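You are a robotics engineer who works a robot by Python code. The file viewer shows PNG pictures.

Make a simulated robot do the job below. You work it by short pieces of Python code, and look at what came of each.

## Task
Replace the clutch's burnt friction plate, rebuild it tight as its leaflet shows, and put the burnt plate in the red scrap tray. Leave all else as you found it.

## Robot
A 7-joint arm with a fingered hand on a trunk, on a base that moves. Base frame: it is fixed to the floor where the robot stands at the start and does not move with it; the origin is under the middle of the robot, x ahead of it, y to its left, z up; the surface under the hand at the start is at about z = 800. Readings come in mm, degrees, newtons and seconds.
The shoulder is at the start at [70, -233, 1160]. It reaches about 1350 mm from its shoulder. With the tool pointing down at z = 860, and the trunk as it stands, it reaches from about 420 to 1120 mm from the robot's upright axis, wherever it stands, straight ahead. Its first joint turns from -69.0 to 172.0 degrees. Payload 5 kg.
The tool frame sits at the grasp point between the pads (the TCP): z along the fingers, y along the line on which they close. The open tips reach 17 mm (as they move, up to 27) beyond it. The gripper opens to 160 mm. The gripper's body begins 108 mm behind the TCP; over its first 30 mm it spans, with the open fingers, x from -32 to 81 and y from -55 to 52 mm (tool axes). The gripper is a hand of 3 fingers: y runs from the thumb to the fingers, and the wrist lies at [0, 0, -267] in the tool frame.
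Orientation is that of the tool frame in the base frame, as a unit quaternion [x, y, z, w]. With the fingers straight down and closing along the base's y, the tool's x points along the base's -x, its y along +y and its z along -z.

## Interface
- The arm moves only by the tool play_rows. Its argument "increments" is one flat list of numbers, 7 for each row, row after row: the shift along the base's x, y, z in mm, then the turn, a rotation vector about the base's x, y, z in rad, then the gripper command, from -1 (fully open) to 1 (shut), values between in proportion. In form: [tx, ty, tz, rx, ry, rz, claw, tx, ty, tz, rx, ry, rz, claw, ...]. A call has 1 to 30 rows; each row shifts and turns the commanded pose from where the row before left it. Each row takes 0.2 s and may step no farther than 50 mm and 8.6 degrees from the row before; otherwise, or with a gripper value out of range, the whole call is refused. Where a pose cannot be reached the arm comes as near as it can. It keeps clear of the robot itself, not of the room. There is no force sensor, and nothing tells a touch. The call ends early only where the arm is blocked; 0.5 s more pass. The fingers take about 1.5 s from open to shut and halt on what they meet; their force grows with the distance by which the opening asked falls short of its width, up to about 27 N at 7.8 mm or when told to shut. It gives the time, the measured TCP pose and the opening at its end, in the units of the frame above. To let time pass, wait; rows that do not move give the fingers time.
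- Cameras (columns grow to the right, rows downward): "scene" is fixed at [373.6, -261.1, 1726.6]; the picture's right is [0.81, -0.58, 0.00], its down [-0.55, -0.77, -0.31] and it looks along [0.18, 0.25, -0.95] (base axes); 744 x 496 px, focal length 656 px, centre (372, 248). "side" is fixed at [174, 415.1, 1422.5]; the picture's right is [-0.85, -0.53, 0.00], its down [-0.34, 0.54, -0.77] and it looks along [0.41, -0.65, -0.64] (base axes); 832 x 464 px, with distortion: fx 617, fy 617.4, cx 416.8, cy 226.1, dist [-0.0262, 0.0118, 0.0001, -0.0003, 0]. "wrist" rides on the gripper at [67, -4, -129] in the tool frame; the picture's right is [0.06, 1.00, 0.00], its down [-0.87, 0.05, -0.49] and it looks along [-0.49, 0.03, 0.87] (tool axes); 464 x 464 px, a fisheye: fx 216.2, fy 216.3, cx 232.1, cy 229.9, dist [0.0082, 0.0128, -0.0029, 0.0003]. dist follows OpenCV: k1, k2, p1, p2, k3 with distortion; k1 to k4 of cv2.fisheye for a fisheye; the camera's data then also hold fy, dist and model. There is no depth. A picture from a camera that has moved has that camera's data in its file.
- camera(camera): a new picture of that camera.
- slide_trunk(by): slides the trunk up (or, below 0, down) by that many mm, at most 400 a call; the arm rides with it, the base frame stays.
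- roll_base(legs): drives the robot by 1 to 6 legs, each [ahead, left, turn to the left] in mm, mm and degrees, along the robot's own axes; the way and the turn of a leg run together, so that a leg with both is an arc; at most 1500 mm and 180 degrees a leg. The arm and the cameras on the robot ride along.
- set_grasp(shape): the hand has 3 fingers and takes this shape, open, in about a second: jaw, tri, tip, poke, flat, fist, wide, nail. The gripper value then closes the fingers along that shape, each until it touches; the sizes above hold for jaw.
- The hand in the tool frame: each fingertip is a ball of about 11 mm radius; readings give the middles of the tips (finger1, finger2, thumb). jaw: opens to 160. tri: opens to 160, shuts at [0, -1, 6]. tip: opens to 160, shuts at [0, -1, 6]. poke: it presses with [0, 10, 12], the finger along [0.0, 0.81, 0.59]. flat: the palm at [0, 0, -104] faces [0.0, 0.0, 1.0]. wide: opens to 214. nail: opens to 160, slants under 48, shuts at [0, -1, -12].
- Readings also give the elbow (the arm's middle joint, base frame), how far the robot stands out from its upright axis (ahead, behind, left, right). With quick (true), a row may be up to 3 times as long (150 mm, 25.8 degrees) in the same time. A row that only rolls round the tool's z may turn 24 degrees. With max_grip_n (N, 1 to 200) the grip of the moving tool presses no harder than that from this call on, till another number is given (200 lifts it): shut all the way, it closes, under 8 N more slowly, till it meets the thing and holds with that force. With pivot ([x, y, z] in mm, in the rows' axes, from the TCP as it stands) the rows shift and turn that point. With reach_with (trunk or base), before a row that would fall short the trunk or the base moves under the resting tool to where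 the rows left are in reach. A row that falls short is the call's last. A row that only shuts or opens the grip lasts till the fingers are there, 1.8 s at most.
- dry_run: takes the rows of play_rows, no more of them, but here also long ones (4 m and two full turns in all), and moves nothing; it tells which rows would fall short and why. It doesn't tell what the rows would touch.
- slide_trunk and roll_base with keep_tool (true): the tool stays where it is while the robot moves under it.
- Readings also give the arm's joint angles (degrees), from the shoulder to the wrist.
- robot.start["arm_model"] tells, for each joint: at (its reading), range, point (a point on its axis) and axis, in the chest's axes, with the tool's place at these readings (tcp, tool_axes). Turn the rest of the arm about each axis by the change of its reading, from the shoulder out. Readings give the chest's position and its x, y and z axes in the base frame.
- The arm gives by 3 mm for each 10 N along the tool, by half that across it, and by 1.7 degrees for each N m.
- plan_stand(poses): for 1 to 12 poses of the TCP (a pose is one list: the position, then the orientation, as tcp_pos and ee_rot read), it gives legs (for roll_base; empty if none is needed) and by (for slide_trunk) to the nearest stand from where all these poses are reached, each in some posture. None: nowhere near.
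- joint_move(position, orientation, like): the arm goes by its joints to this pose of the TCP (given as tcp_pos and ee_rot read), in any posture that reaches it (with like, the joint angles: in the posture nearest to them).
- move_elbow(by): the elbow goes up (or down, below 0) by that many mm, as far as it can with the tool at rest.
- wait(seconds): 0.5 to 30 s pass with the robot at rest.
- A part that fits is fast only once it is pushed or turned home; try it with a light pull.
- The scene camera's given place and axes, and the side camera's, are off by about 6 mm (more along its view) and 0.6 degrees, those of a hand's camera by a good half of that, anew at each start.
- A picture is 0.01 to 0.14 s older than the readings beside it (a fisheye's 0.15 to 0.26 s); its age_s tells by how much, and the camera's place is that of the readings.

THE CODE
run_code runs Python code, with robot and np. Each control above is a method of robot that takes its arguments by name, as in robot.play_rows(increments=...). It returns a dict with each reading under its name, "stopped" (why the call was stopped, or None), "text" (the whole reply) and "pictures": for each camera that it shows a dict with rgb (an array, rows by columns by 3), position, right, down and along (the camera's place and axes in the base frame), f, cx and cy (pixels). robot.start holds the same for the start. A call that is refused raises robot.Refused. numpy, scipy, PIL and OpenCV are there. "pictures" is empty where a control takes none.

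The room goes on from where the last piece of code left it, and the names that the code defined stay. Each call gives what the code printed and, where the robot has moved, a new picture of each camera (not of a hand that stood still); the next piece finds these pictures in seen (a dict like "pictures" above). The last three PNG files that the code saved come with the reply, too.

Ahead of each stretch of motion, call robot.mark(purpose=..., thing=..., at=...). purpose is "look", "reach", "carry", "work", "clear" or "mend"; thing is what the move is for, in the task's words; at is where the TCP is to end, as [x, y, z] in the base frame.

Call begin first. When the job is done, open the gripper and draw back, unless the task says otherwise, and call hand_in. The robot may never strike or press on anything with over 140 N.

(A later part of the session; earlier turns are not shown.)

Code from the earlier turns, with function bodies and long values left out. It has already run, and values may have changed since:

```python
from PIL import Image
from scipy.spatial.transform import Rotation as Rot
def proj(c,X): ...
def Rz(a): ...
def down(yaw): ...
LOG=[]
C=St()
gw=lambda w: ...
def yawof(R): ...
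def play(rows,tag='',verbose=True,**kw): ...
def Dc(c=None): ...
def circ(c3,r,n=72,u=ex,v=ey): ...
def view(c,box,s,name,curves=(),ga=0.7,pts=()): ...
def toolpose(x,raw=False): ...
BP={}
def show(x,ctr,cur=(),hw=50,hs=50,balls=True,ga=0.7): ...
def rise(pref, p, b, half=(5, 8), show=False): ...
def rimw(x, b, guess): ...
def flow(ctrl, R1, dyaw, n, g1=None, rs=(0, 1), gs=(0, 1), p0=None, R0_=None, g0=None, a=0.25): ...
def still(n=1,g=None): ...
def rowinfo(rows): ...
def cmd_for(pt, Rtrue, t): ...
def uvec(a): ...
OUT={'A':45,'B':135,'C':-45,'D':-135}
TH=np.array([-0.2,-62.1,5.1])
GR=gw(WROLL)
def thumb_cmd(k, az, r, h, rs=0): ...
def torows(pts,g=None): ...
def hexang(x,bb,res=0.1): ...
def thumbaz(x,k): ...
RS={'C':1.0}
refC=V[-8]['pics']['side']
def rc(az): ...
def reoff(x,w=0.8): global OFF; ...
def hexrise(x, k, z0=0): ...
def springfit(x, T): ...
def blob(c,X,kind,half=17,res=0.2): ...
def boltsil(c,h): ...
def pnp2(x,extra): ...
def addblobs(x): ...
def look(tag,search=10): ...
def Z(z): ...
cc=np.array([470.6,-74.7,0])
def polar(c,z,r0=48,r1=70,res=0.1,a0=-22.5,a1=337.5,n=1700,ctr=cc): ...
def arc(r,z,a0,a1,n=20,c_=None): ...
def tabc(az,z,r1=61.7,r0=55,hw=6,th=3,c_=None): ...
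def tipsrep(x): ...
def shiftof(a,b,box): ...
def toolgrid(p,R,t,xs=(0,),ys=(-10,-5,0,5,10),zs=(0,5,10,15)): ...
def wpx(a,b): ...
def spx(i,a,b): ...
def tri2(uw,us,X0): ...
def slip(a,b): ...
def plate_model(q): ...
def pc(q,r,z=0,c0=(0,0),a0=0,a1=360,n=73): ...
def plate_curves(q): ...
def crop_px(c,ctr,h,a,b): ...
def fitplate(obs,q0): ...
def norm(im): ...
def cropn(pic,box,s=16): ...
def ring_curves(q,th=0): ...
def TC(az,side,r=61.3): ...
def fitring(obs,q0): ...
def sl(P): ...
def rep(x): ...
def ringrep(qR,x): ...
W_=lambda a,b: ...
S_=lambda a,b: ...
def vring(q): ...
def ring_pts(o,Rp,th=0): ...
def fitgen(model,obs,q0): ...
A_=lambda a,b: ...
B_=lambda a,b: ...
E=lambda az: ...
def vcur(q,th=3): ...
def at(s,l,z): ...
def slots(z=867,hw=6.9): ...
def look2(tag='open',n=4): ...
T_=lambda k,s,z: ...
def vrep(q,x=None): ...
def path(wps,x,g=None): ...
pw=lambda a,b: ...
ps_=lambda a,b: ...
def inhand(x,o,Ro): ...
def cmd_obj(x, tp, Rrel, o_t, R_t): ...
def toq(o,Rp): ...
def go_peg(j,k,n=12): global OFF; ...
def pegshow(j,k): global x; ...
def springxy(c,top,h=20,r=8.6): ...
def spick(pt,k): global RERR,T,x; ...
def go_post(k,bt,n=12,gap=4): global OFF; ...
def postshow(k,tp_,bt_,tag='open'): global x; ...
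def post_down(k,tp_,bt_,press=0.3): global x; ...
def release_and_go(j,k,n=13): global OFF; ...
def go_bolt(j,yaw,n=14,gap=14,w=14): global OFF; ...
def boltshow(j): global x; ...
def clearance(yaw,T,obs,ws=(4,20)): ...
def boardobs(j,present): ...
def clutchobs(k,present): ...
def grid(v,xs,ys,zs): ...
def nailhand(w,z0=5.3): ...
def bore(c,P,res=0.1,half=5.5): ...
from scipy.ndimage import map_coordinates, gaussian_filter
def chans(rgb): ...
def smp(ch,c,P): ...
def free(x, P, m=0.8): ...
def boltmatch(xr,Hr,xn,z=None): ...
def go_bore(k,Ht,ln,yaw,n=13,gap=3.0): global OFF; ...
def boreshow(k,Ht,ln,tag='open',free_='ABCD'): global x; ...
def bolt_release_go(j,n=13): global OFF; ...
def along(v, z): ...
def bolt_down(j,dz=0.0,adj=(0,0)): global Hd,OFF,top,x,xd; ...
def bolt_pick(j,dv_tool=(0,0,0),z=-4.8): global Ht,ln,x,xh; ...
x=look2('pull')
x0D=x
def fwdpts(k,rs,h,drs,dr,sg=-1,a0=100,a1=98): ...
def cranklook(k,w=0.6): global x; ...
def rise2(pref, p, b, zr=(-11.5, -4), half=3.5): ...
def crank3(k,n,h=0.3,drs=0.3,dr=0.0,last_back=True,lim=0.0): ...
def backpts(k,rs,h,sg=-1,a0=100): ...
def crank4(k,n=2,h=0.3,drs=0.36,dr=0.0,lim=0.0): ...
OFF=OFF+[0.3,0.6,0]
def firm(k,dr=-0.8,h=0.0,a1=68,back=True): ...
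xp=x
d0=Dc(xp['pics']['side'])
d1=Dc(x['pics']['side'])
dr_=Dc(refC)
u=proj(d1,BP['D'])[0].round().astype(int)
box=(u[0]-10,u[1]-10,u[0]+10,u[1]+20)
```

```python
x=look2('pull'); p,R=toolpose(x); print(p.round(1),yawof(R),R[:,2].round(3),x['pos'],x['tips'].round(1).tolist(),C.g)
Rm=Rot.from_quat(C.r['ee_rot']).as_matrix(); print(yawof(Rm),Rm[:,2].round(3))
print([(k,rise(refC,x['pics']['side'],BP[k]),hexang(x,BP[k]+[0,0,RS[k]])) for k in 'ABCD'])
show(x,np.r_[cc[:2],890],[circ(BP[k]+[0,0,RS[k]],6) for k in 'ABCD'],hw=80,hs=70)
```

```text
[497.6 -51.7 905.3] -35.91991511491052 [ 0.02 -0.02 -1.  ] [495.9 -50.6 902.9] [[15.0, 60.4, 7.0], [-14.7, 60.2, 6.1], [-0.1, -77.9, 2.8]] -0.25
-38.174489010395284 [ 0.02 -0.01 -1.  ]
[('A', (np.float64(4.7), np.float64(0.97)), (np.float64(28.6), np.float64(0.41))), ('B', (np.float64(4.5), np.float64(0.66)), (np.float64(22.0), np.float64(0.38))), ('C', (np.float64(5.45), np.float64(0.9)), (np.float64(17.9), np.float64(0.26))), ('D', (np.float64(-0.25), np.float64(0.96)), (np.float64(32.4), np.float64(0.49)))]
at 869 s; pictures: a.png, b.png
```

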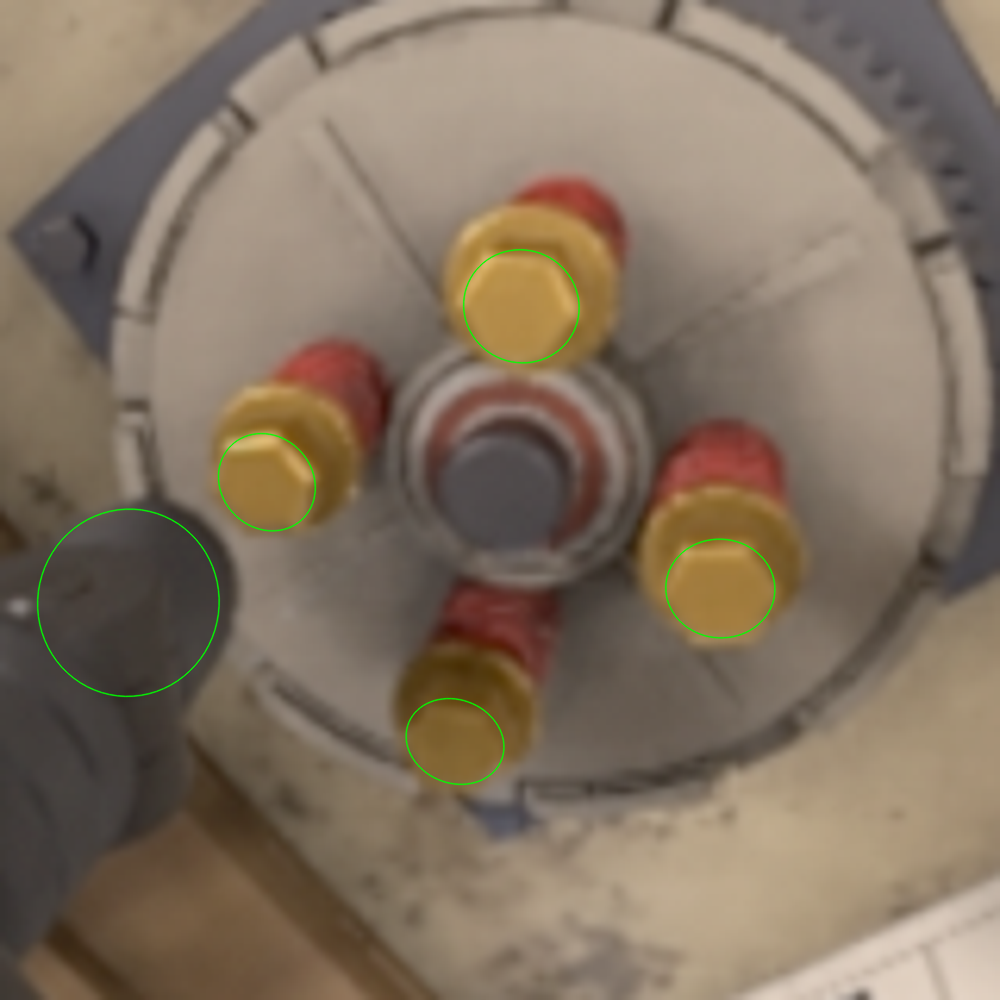

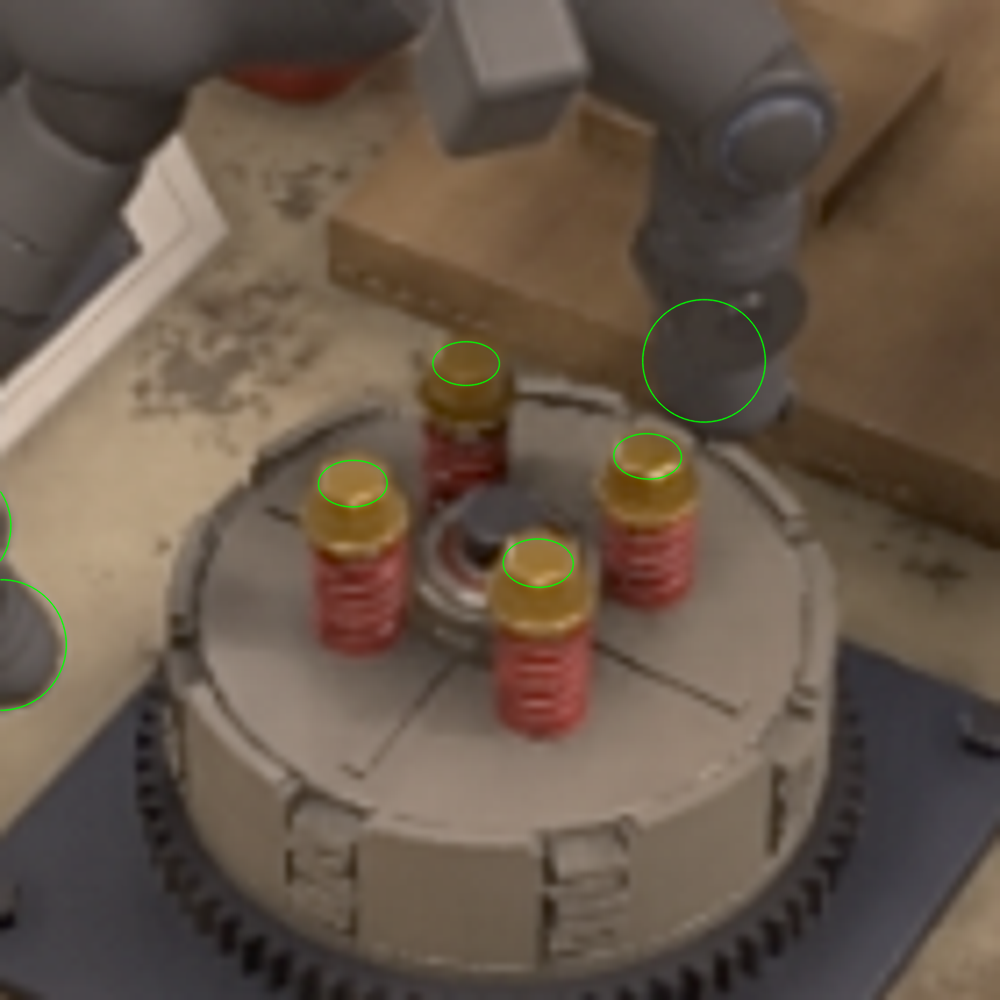

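```python
C.p=np.array(C.r['tcp_pos'],float); C.R=Rm.copy(); RERR=np.eye(3); OFF=np.array([0.5,-0.8,0.8])
k='A'; yaw=OUT[k]+90; bb=np.array(BP[k],float)
p1,R1=cmd_for(bb+22*uvec(OUT[k]+100)+[0,0,18+RS[k]],down(yaw),TH)
r0=[[0,-2,7,0,0,0,gw(116)],[0,-1,13,0,0,0,gw(116)]]
rows=r0+flow([C.p+[0,-3,45],p1+[0,0,28],p1],R1,yaw-yawof(C.R),12,g1=GR,gs=(0.15,0.25),rs=(0.0,0.92),p0=C.p+[0,-3,20],g0=gw(116),a=0.2)+still(2,GR)
rowinfo(rows); print(np.c_[C.p+OFF+np.cumsum(np.array(rows)[:,:3],0),80*(1-np.array(rows)[:,6]),np.degrees(np.cumsum(np.array(rows)[:,5]))].round(0).tolist())
robot.mark(purpose='reach',thing='clutch bolt',at=list(map(float,p1+OFF-[0,0,17])))
play(rows,'to A',quick=True)
x=look2('pull'); p,R=toolpose(x); print(x['tips'].round(1).tolist(),'off',(p-C.p-OFF).round(1),thumbaz(x,k),'rerr',Rot.from_matrix(R@C.R.T).as_rotvec(degrees=True).round(2))
print([(k,rise(refC,x['pics']['side'],BP[k]),rise2(refC,x['pics']['side'],BP[k]),hexang(x,BP[k]+[0,0,RS[k]])) for k in 'ABCD'])
show(x,np.r_[cc[:2],890],[circ(BP[k]+[0,0,RS[k]],6) for k in 'ABCD'],hw=70,hs=50)
```

```text
16 rows, max step 13.0 mm, 18.5 deg
[[496.0, -53.0, 911.0, 116.0, 0.0], [496.0, -54.0, 924.0, 116.0, 0.0], [496.0, -54.0, 926.0, 116.0, 6.0], [494.0, -56.0, 931.0, 113.0, 22.0], [487.0, -59.0, 937.0, 100.0, 40.0], [479.0, -63.0, 941.0, 100.0, 59.0], [471.0, -67.0, 943.0, 100.0, 77.0], [462.0, -71.0, 944.0, 100.0, 95.0], [453.0, -75.0, 944.0, 100.0, 114.0], [444.0, -79.0, 942.0, 100.0, 132.0], [436.0, -83.0, 938.0, 100.0, 151.0], [430.0, -86.0, 932.0, 100.0, 167.0], [428.0, -87.0, 926.0, 100.0, 173.0], [428.0, -87.0, 924.0, 100.0, 173.0], [428.0, -87.0, 924.0, 100.0, 173.0], [428.0, -87.0, 924.0, 100.0, 173.0]]
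to A t 871.9 pos [430.5 -90.2 922.5] err [ 3.14 -3.68 -1.03] rerr [ 0.3   0.12 -1.26] yaw 133.7 w 99.3 
   tips [[15.1, 60.2, 5.9], [-14.7, 60.2, 6.1], [-0.2, -61.6, 4.5]] q [ 129.8   25.2 -126.7  119.6  -57.4   22.6  -44.2]
[[15.1, 60.2, 5.9], [-14.7, 60.2, 6.1], [-0.2, -61.6, 4.5]] off [ 4.6 -1.2 -0.7] (np.float64(97.0), np.float64(16.3), np.float64(22.8)) rerr [ 0.13  0.11 -1.32]
[('A', (np.float64(-3.0), np.float64(0.34)), (np.float64(4.35), np.float64(0.86)), (np.float64(31.2), np.float64(0.47))), ('B', (np.float64(4.45), np.float64(0.68)), (np.float64(0.25), np.float64(0.91)), (np.float64(21.8), np.float64(0.61))), ('C', (np.float64(6.55), np.float64(0.86)), (np.float64(2.95), np.float64(0.98)), (np.float64(17.7), np.float64(0.44))), ('D', (np.float64(-0.0), np.float64(0.97)), (np.float64(-0.1), np.float64(0.99)), (np.float64(33.0), np.float64(0.39)))]
at 872 s; pictures: scene, wrist, side, a.png, b.png
```

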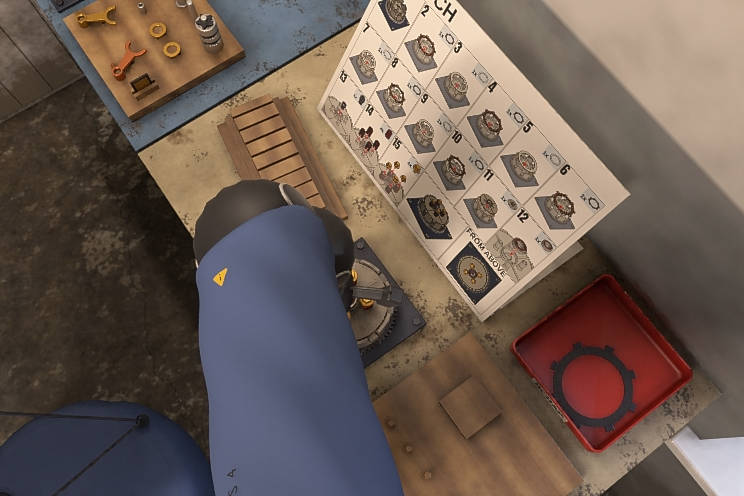

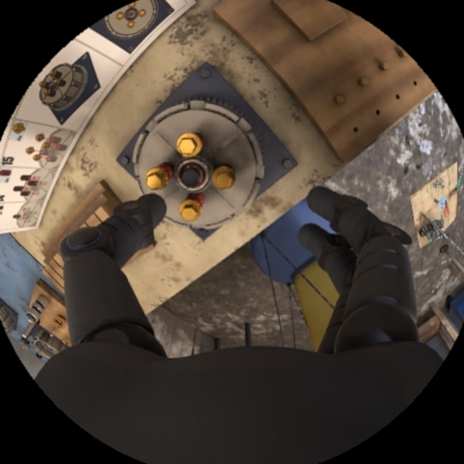

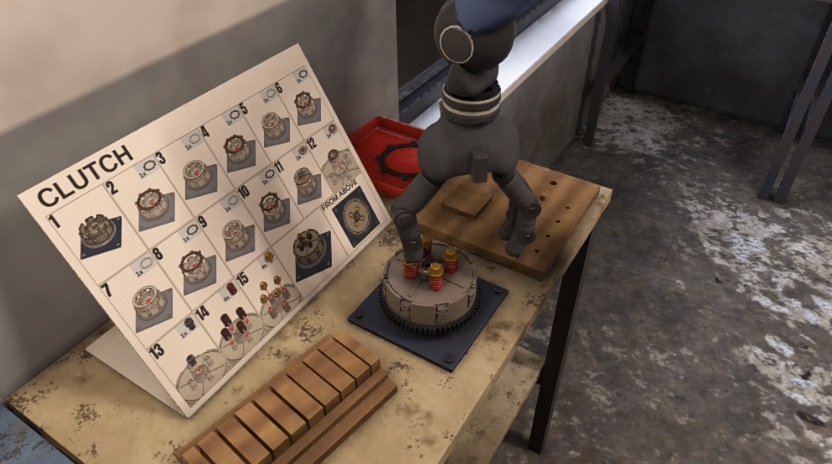

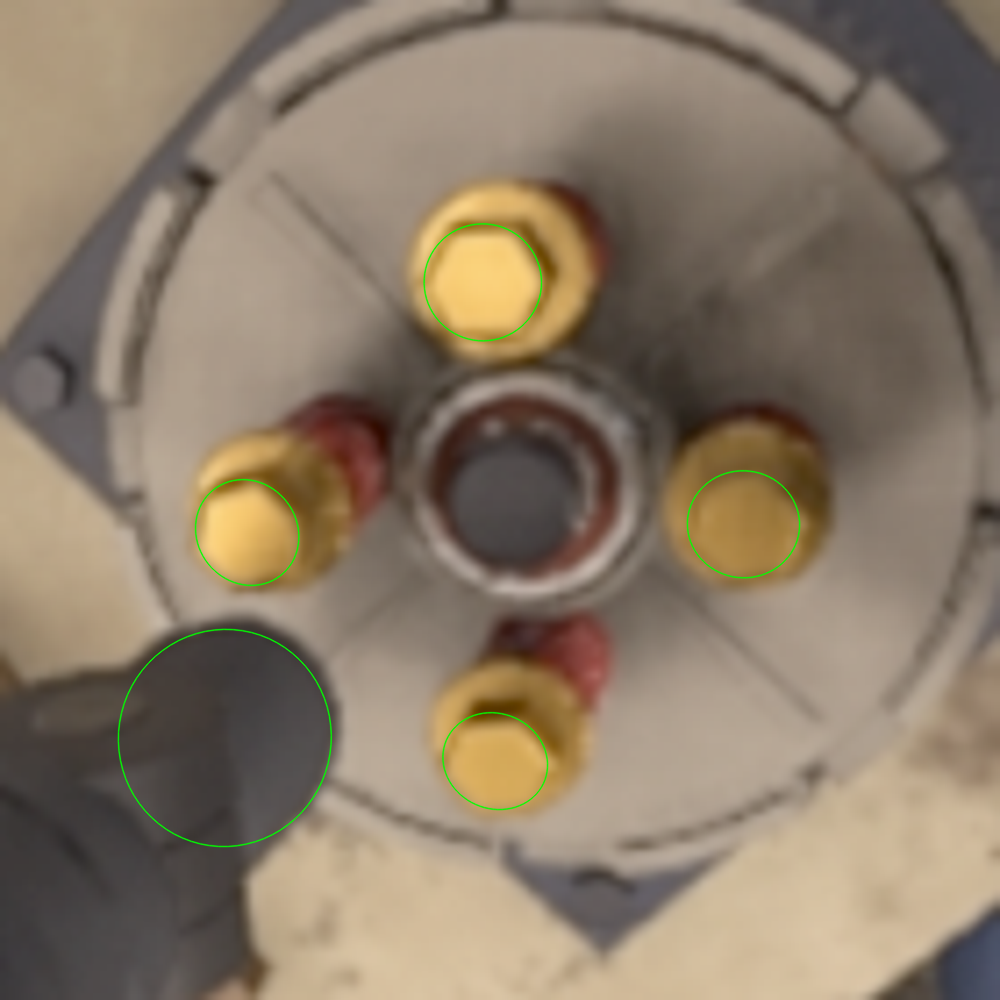

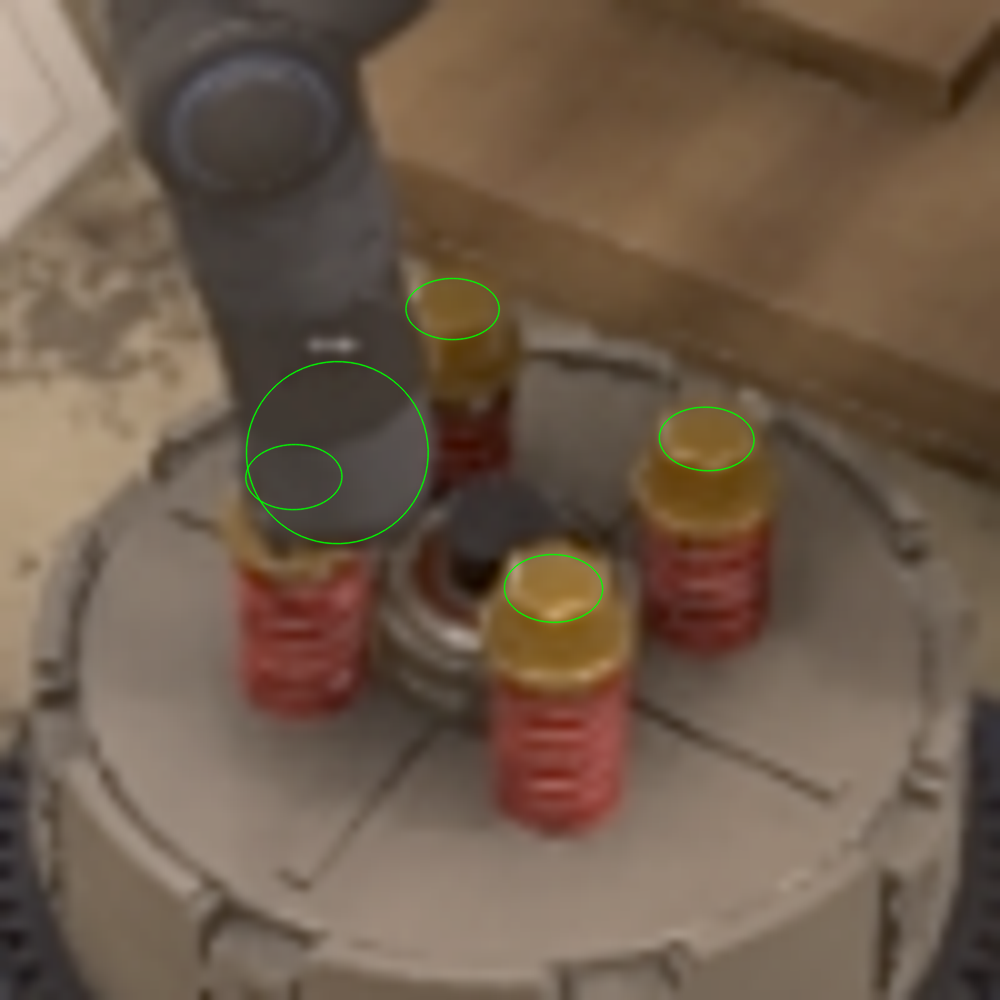

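```python
RERR=Rz(-1.3); reoff(x,1.0); print('outline now',hexrise(x,'A'),rimw(x,BP['A'],RS['A'])+8)
def crank_first(k,h=0.3,dr=0.3,drs=0.3):
    pts=[thumb_cmd(k,101,22,h+9,RS[k]),thumb_cmd(k,101,21.5,h+1.0,RS[k])]
    pts+=fwdpts(k,RS[k],h,drs,dr); RS[k]-=drs; pts+=backpts(k,RS[k],h)
    robot.mark(purpose='work',thing='clutch bolt',at=list(map(float,pts[-1]+OFF)))
    play(torows(pts)+still(2),'crank',verbose=False); cranklook(k,0.8)
crank_first('A')
crank4('A',h=0.1)
```

```text
outline now 3.52 3.3499999999999996
rs 4.5 thumb 106.0 22.9 6.2 hex 18.2 0.57 off [-1.8 -0.1  0.2] pos [-3.6 -0.9 -0.5] side 3.0 0.8 wrist 3.65 outline 3.48 40
rs 3.8 thumb 101.1 20.7 7.9 hex 22.2 0.46 off [1.3 0.1 2.9] pos [1.  0.5 1.7] side 0.75 0.47 wrist 3.98 outline 3.2 41
   rise2 3.45 0.96
at 883 s; pictures: scene, wrist, side, a.png, b.png
```

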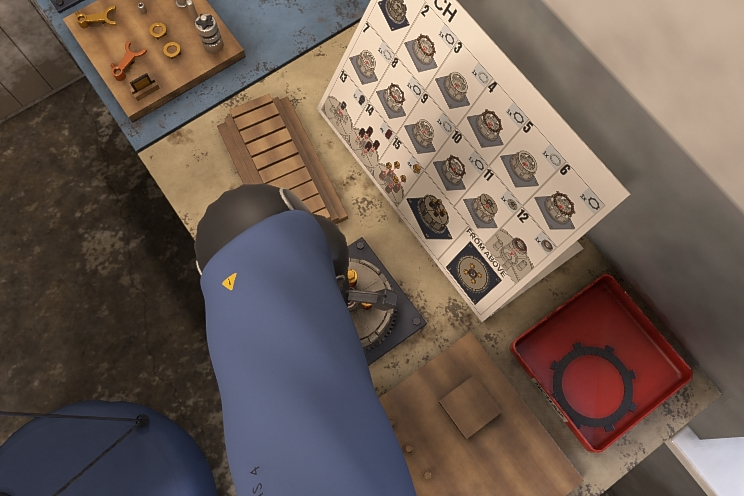

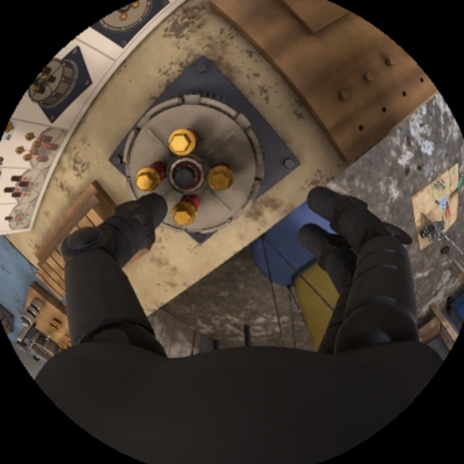

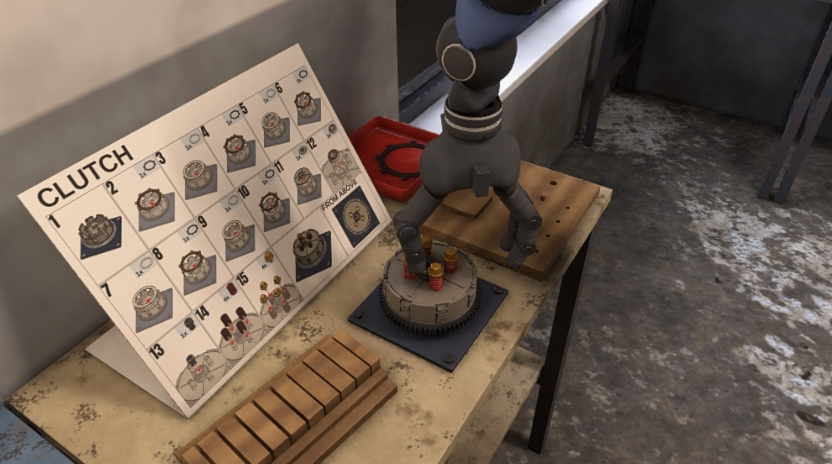

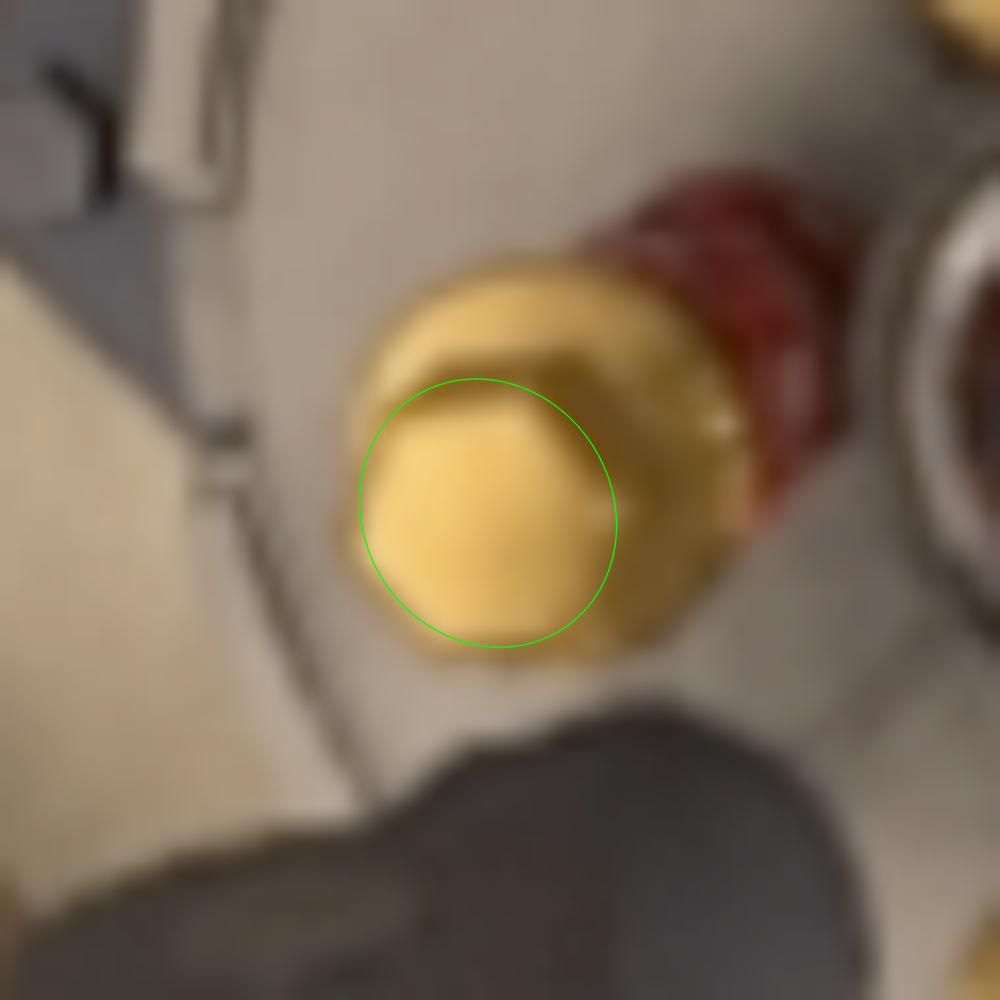

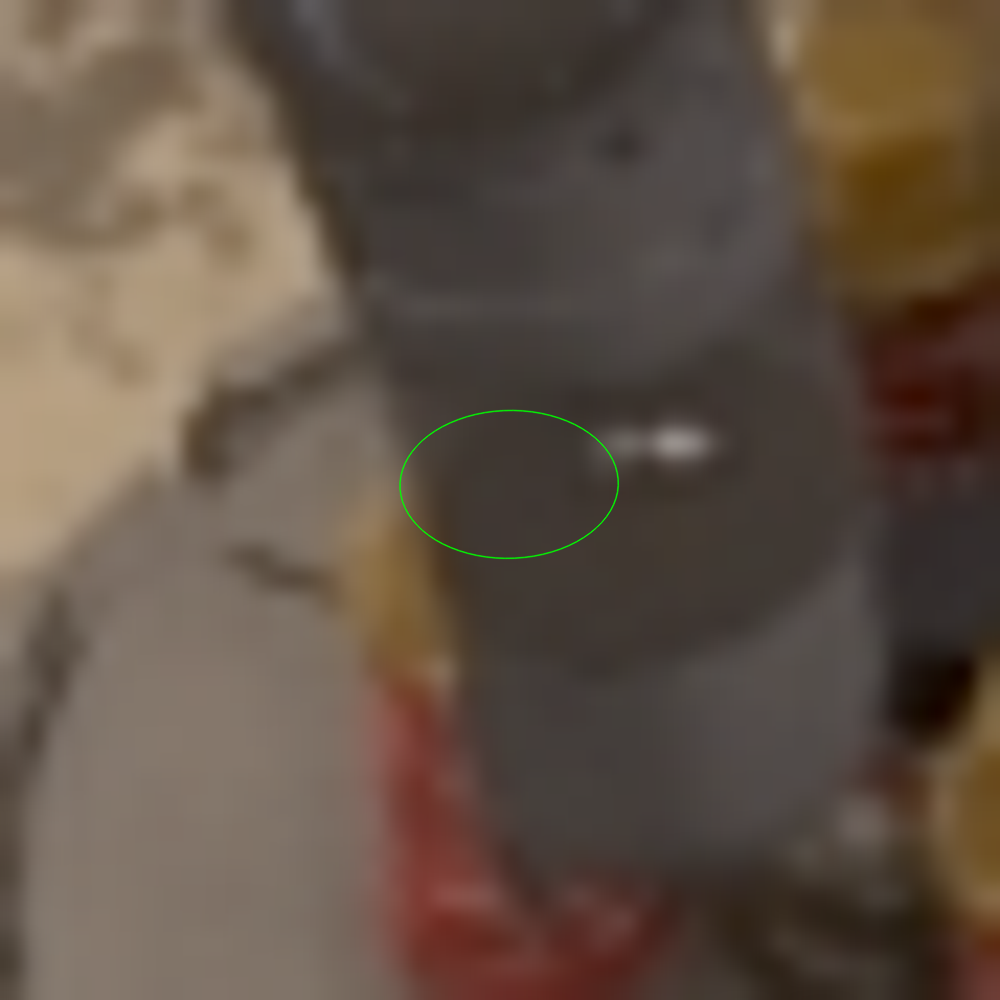

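```python
def crank5(k,seq,h=0.2,drs=0.36,dr=0.0):
    global x
    pts=[]
    for s in seq:
        if s=='f': d_=min(drs,RS[k]); pts+=fwdpts(k,RS[k],h,d_,dr); RS[k]=float(RS[k]-d_)
        else: pts+=backpts(k,RS[k],h)
    robot.mark(purpose='work',thing='clutch bolt',at=list(map(float,pts[-1]+OFF)))
    e=play(torows(pts)+still(2),'crank',verbose=False)
    assert not C.r['stopped']
    r_=cranklook(k,0.8); r2=rise2(refC,x['pics']['side'],BP[k]); print('   rise2',*r2); return r_,r2
RS['A']=4.1
crank5('A','fbf')
```

```text
rs 3.4 thumb -101.9 22.4 5.1 hex 27.9 0.81 off [-0.2 -0.8 -0.6] pos [-0.6 -1.3 -1.6] side 2.9 0.85 wrist 4.93 outline -0.15 46
   rise2 3.85 0.99
at 888 s; pictures: scene, wrist, side, a.png, b.png
```

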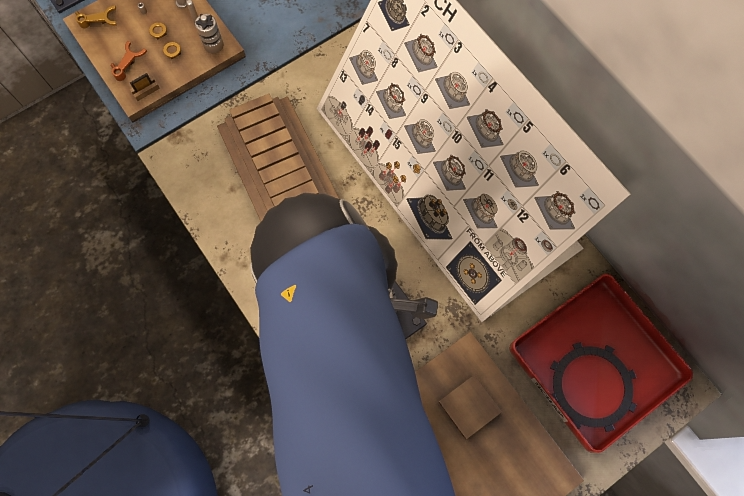

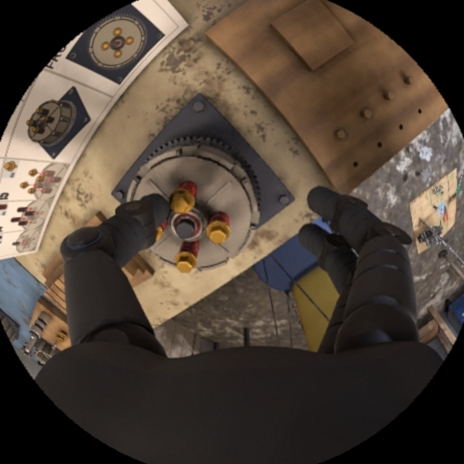

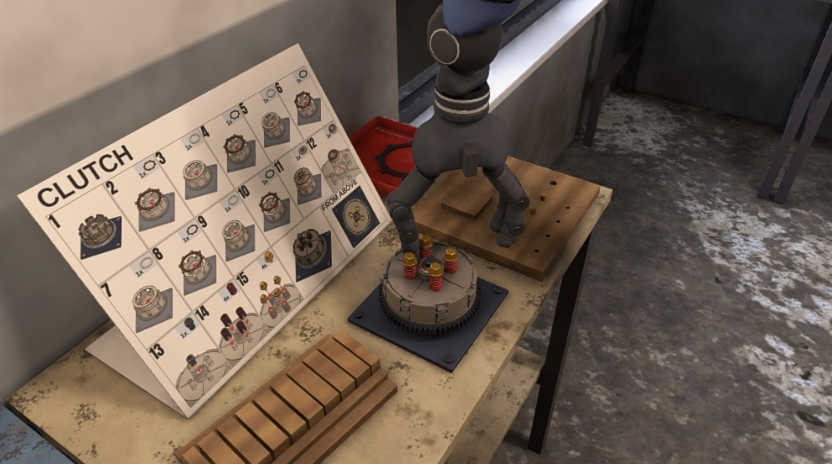

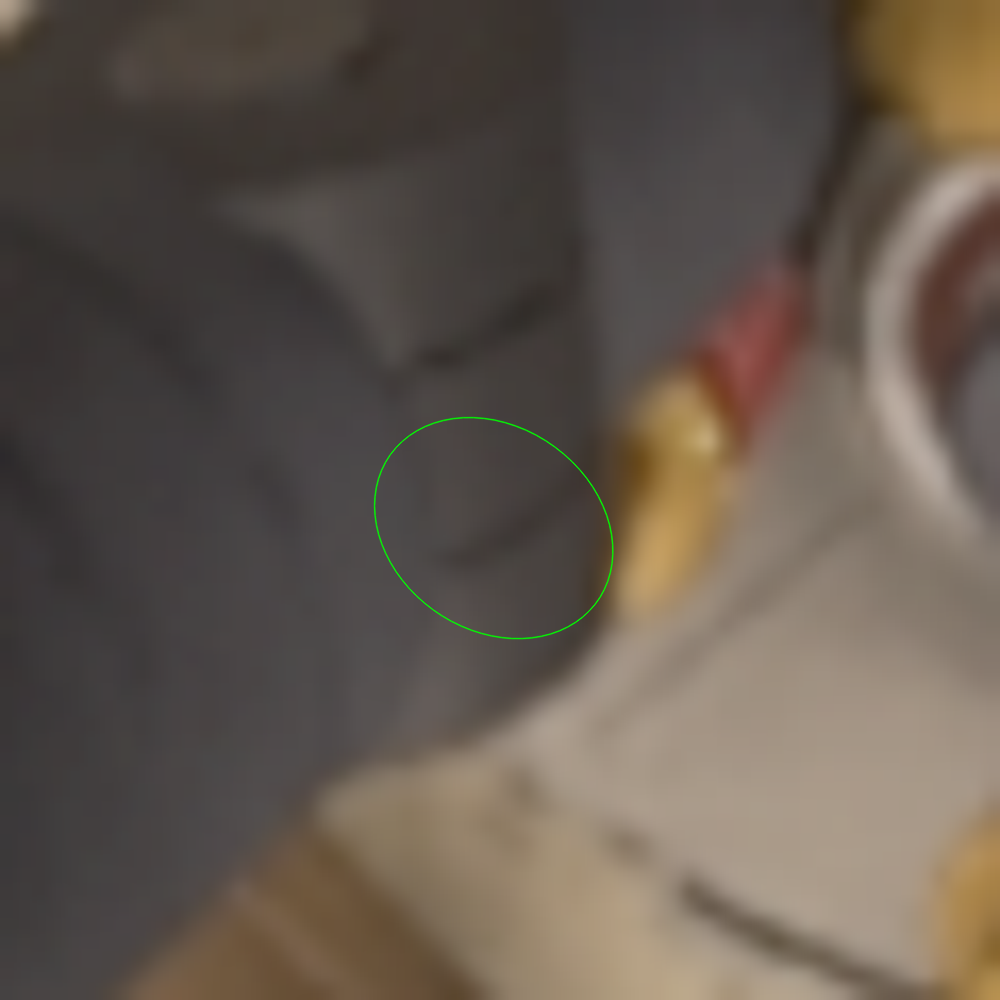

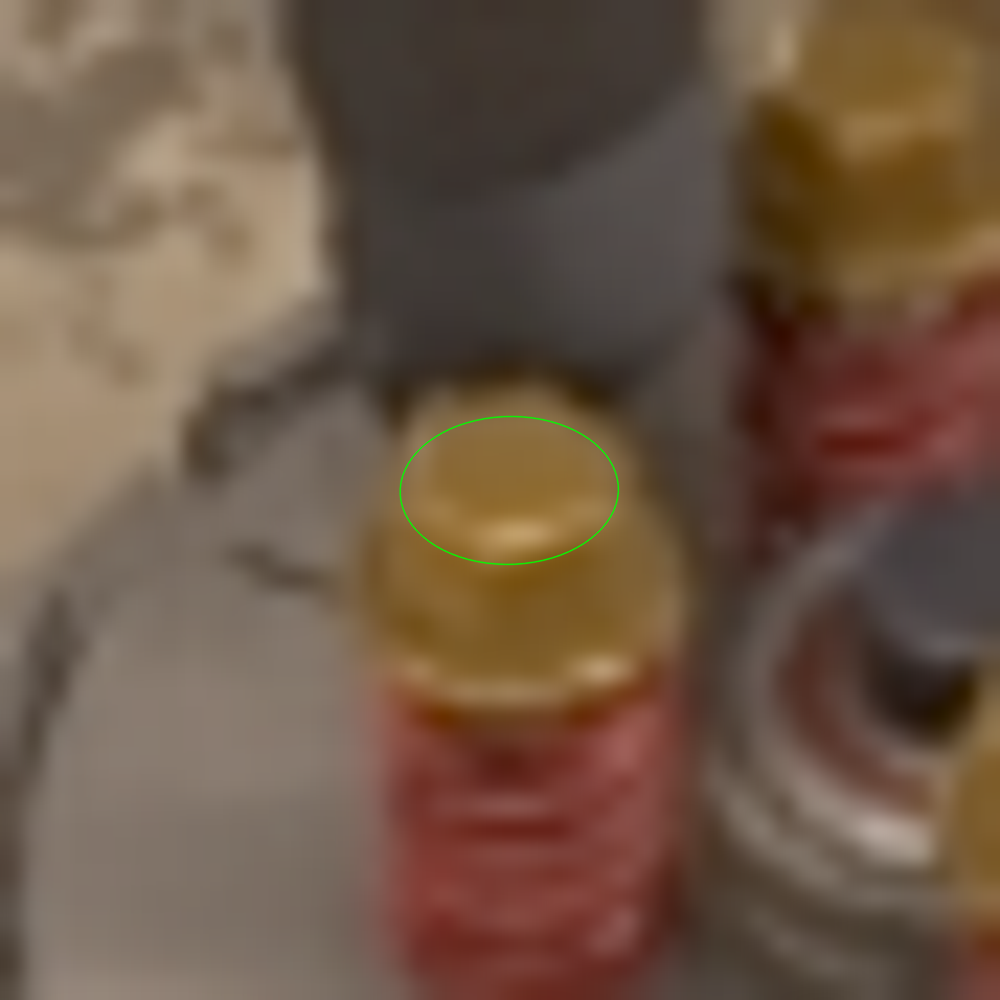

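```python
p,R=toolpose(x); print((p+R@TH-(C.p+RERR@C.R@TH+OFF)).round(2),Rot.from_matrix(R@C.R.T).as_rotvec(degrees=True).round(2),x['tips'][2])
def reoff(x,w=0.8):
    global OFF
    p,R=toolpose(x); OFF=OFF+w*(p+R@TH-(C.p+RERR@C.R@TH+OFF))
reoff(x,1.0); RS['A']=4.1
crank5('A','bfbf',h=0.0,dr=-0.2)
```

```text
[-0.08 -0.13 -0.24] [-0.07  0.08 -1.25] [ -0.3 -62.    3.4]
rs 3.4 thumb -98.5 22.7 3.6 hex 28.1 0.19 off [ 0.4 -0.1  0. ] pos [-0.9  0.9  0.3] side 2.45 0.87 wrist 3.73 outline 0.41 49
   rise2 3.15 0.97
at 895 s; pictures: scene, wrist, side, a.png, b.png
```

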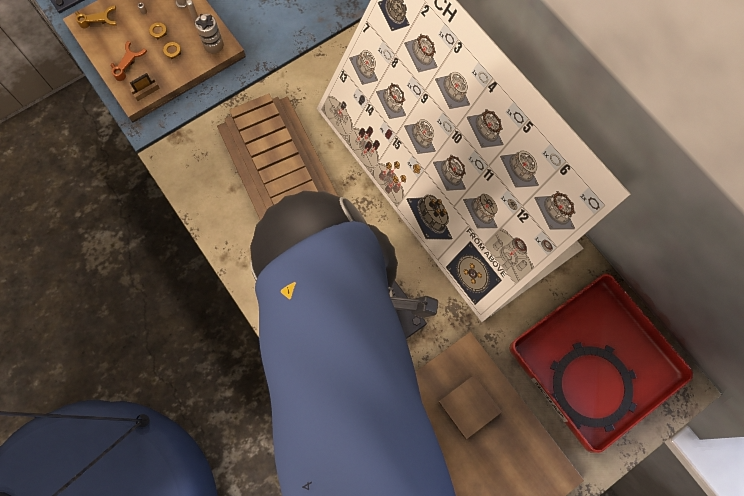

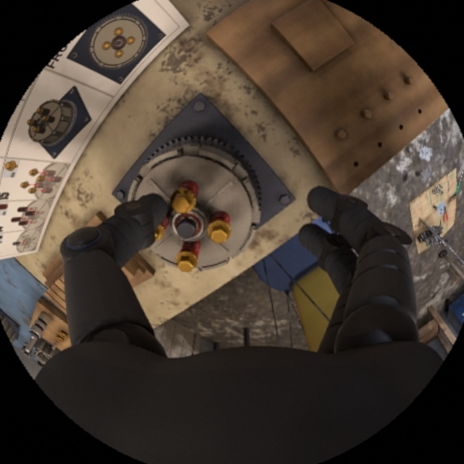

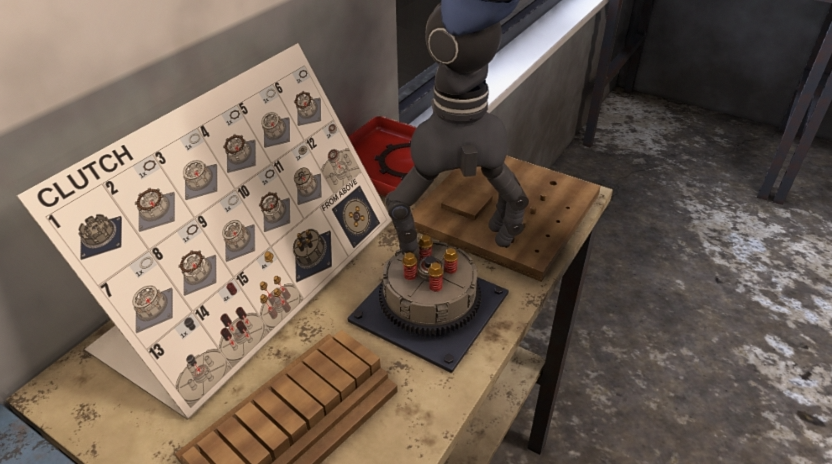

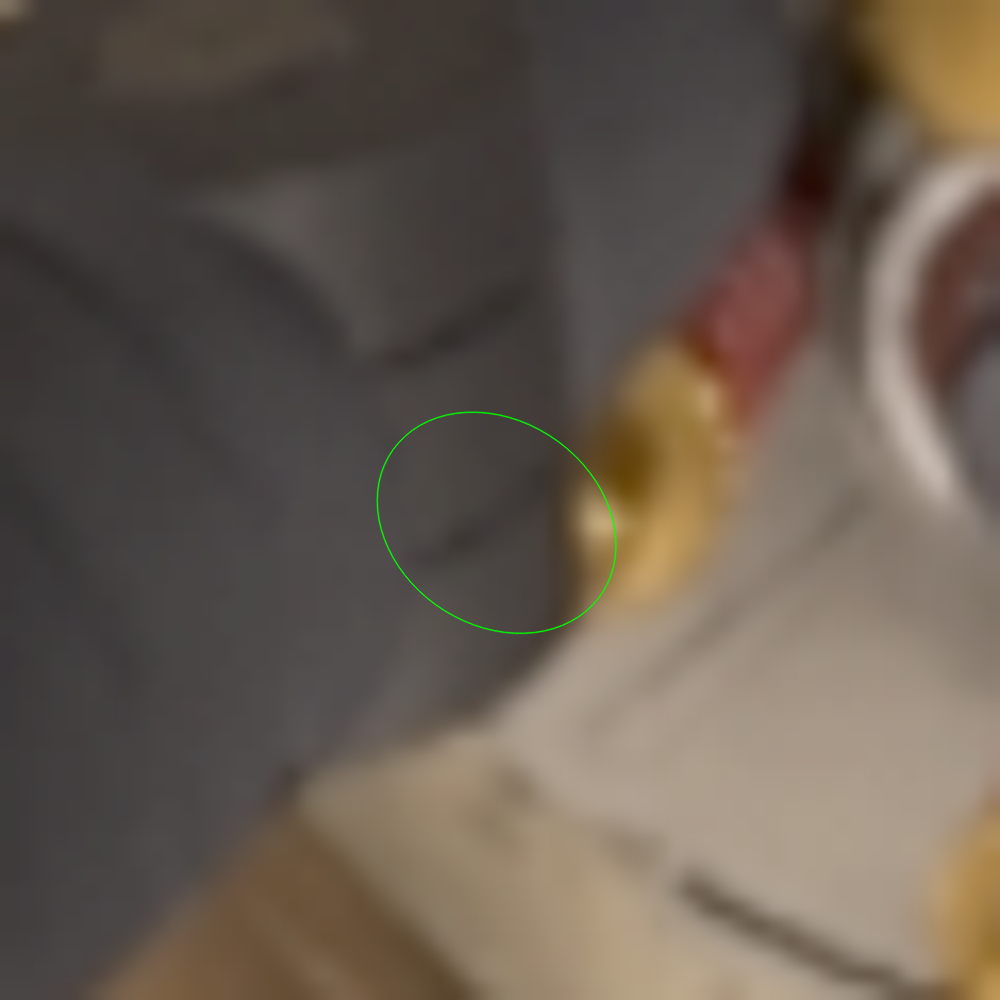

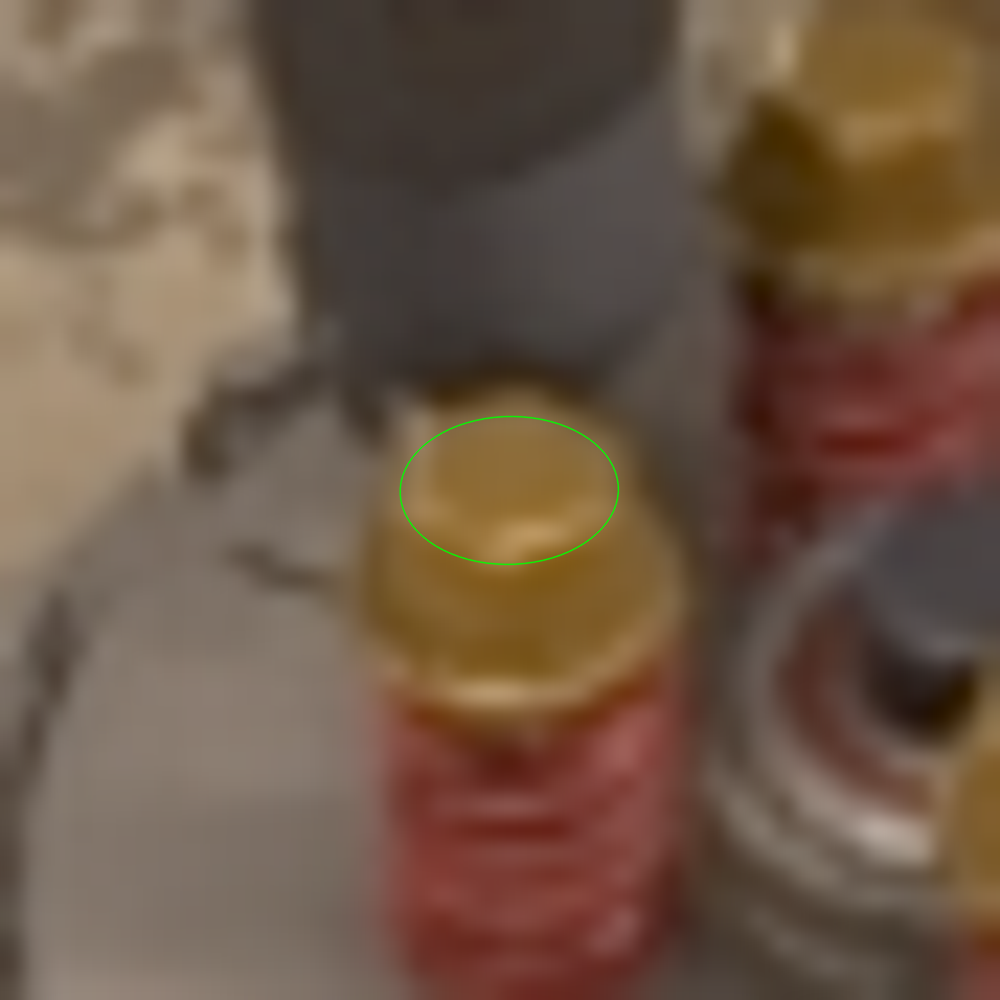

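```python
def strip(k,pics,name='b.png'):
    u=proj(Dc(),BP[k])[0].round().astype(int); box=(u[0]-10,u[1]-10,u[0]+10,u[1]+20); s=max(8,min(22,int(1500/20/len(pics))))
    im=np.hstack([view(Dc(p_),box,s,None,[],0.6) for p_ in pics]).copy()
    for r_ in range(0,30,2): im[int((r_+0.5)*s),::6]=(0,255,255)
    Image.fromarray(im).save(name)
def rimrow(p_,k):
    # row of the gold-to-red edge under the flange, and of its bright rim, as mm
    d=Dc(); u=proj(d,BP[k])[0]; kk=proj(d,BP[k]+[0,0,1])[0]-u
    vs=np.arange(2,14,0.05); a=np.arange(-2.5,2.6,0.5); im=p_['rgb'].astype(float)
    o=np.stack([map_coordinates(im[...,j],[u[1]+vs[:,None]+0*a,u[0]+a+0*vs[:,None]],order=3) for j in range(3)],-1).mean(1)
    G=o[:,1]; gr=np.gradient(G); i=np.argmin(gr+1e3*(vs<5)); j=np.argmax(G*(vs<vs[i])*(vs>vs[i]-2.5))
    return round(vs[i]/kk[1],2),round(vs[j]/kk[1],2)
sp=[e for e in LOG if 'side' in e['pics']][-8:]
print([rimrow(p_,'A') for p_ in (refC,x0D['pics']['side'],x['pics']['side'])],[rimrow(p_,'D') for p_ in (refC,x0D['pics']['side'],x['pics']['side'])])
strip('A',[refC,x0D['pics']['side'],x['pics']['side']])
```

```text
[(np.float64(-16.42), np.float64(-14.81)), (np.float64(-11.4), np.float64(-10.13)), (np.float64(-12.94), np.float64(-11.74))] [(np.float64(-15.87), np.float64(-14.59)), (np.float64(-11.26), np.float64(-9.64)), (np.float64(-16.3), np.float64(-14.59))]
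at 895 s; pictures: b.png
```

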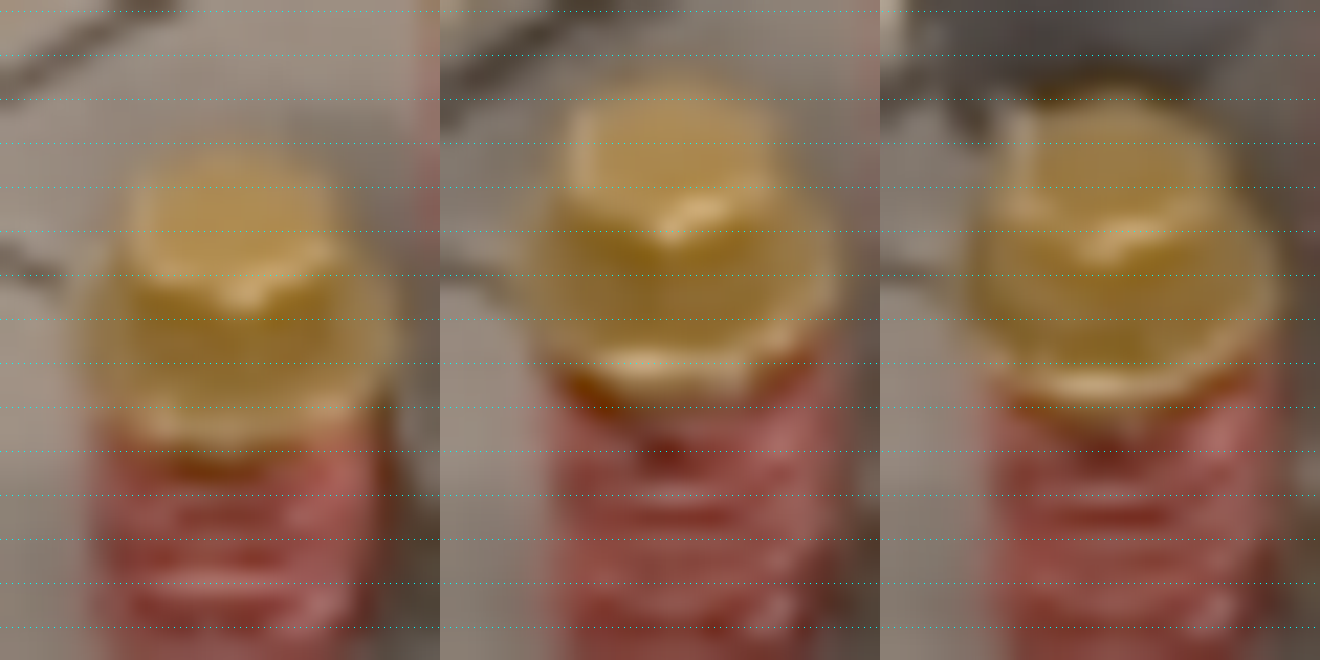

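```python
RS['A']=3.3
for i in range(5):
    r_,r2=crank5('A','bfbf',h=0.0,dr=-0.2); rr=rimrow(x['pics']['side'],'A'); est=(r2[0]+0.1+(rr[0]+16.42)+(rr[1]+14.81))/3; print('   est %.2f'%est,rr)
    RS['A']=float(np.clip(est,RS['A']-0.4,RS['A']+0.7))
    if est<1.15: break
strip('A',[refC,x['pics']['side']])
```

```text
rs 2.6 thumb -98.5 20.9 3.5 hex 45.2 0.24 off [-0.7  1.3  0.7] pos [-2.2 -0.   0.4] side 2.05 0.85 wrist 2.88 outline 0.14 50
   rise2 2.7 0.98
   est 3.12 (np.float64(-13.02), np.float64(-11.66))
rs 2.4 thumb -103.8 22.9 5.0 hex 25.3 0.35 off [-0.4 -0.2  2.6] pos [-2.1  0.6  2.1] side 1.7 0.9 wrist -1.15 outline -0.27 49
   rise2 2.2 0.99
   est 2.36 (np.float64(-14.38), np.float64(-12.08))
rs 1.6 thumb -101.5 22.2 2.5 hex 33.1 0.45 off [-0.   0.9  0.9] pos [-0.7 -0.4  0.3] side 0.95 0.86 wrist -0.96 outline -1.32 48
   rise2 1.6 1.0
   est 1.64 (np.float64(-14.72), np.float64(-13.28))
rs 0.9 thumb -102.8 23.9 1.6 hex 27.6 0.29 off [ 0.5 -0.8  0.7] pos [-0.6 -1.  -0.6] side 0.5 0.86 wrist 2.32 outline -1.94 45
   rise2 1.4 1.0
   est 1.46 (np.float64(-15.15), np.float64(-13.19))
rs 0.7 thumb -104.2 22.0 1.5 hex 30.4 0.52 off [-0.8 -0.1  0.5] pos [-1.6 -0.3 -0.1] side -0.15 0.85 wrist 2.34 outline -2.82 45
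   rise2 0.9 0.99
   est 0.73 (np.float64(-16.08), np.float64(-13.96))
at 927 s; pictures: scene, wrist, side, a.png, b.png
```

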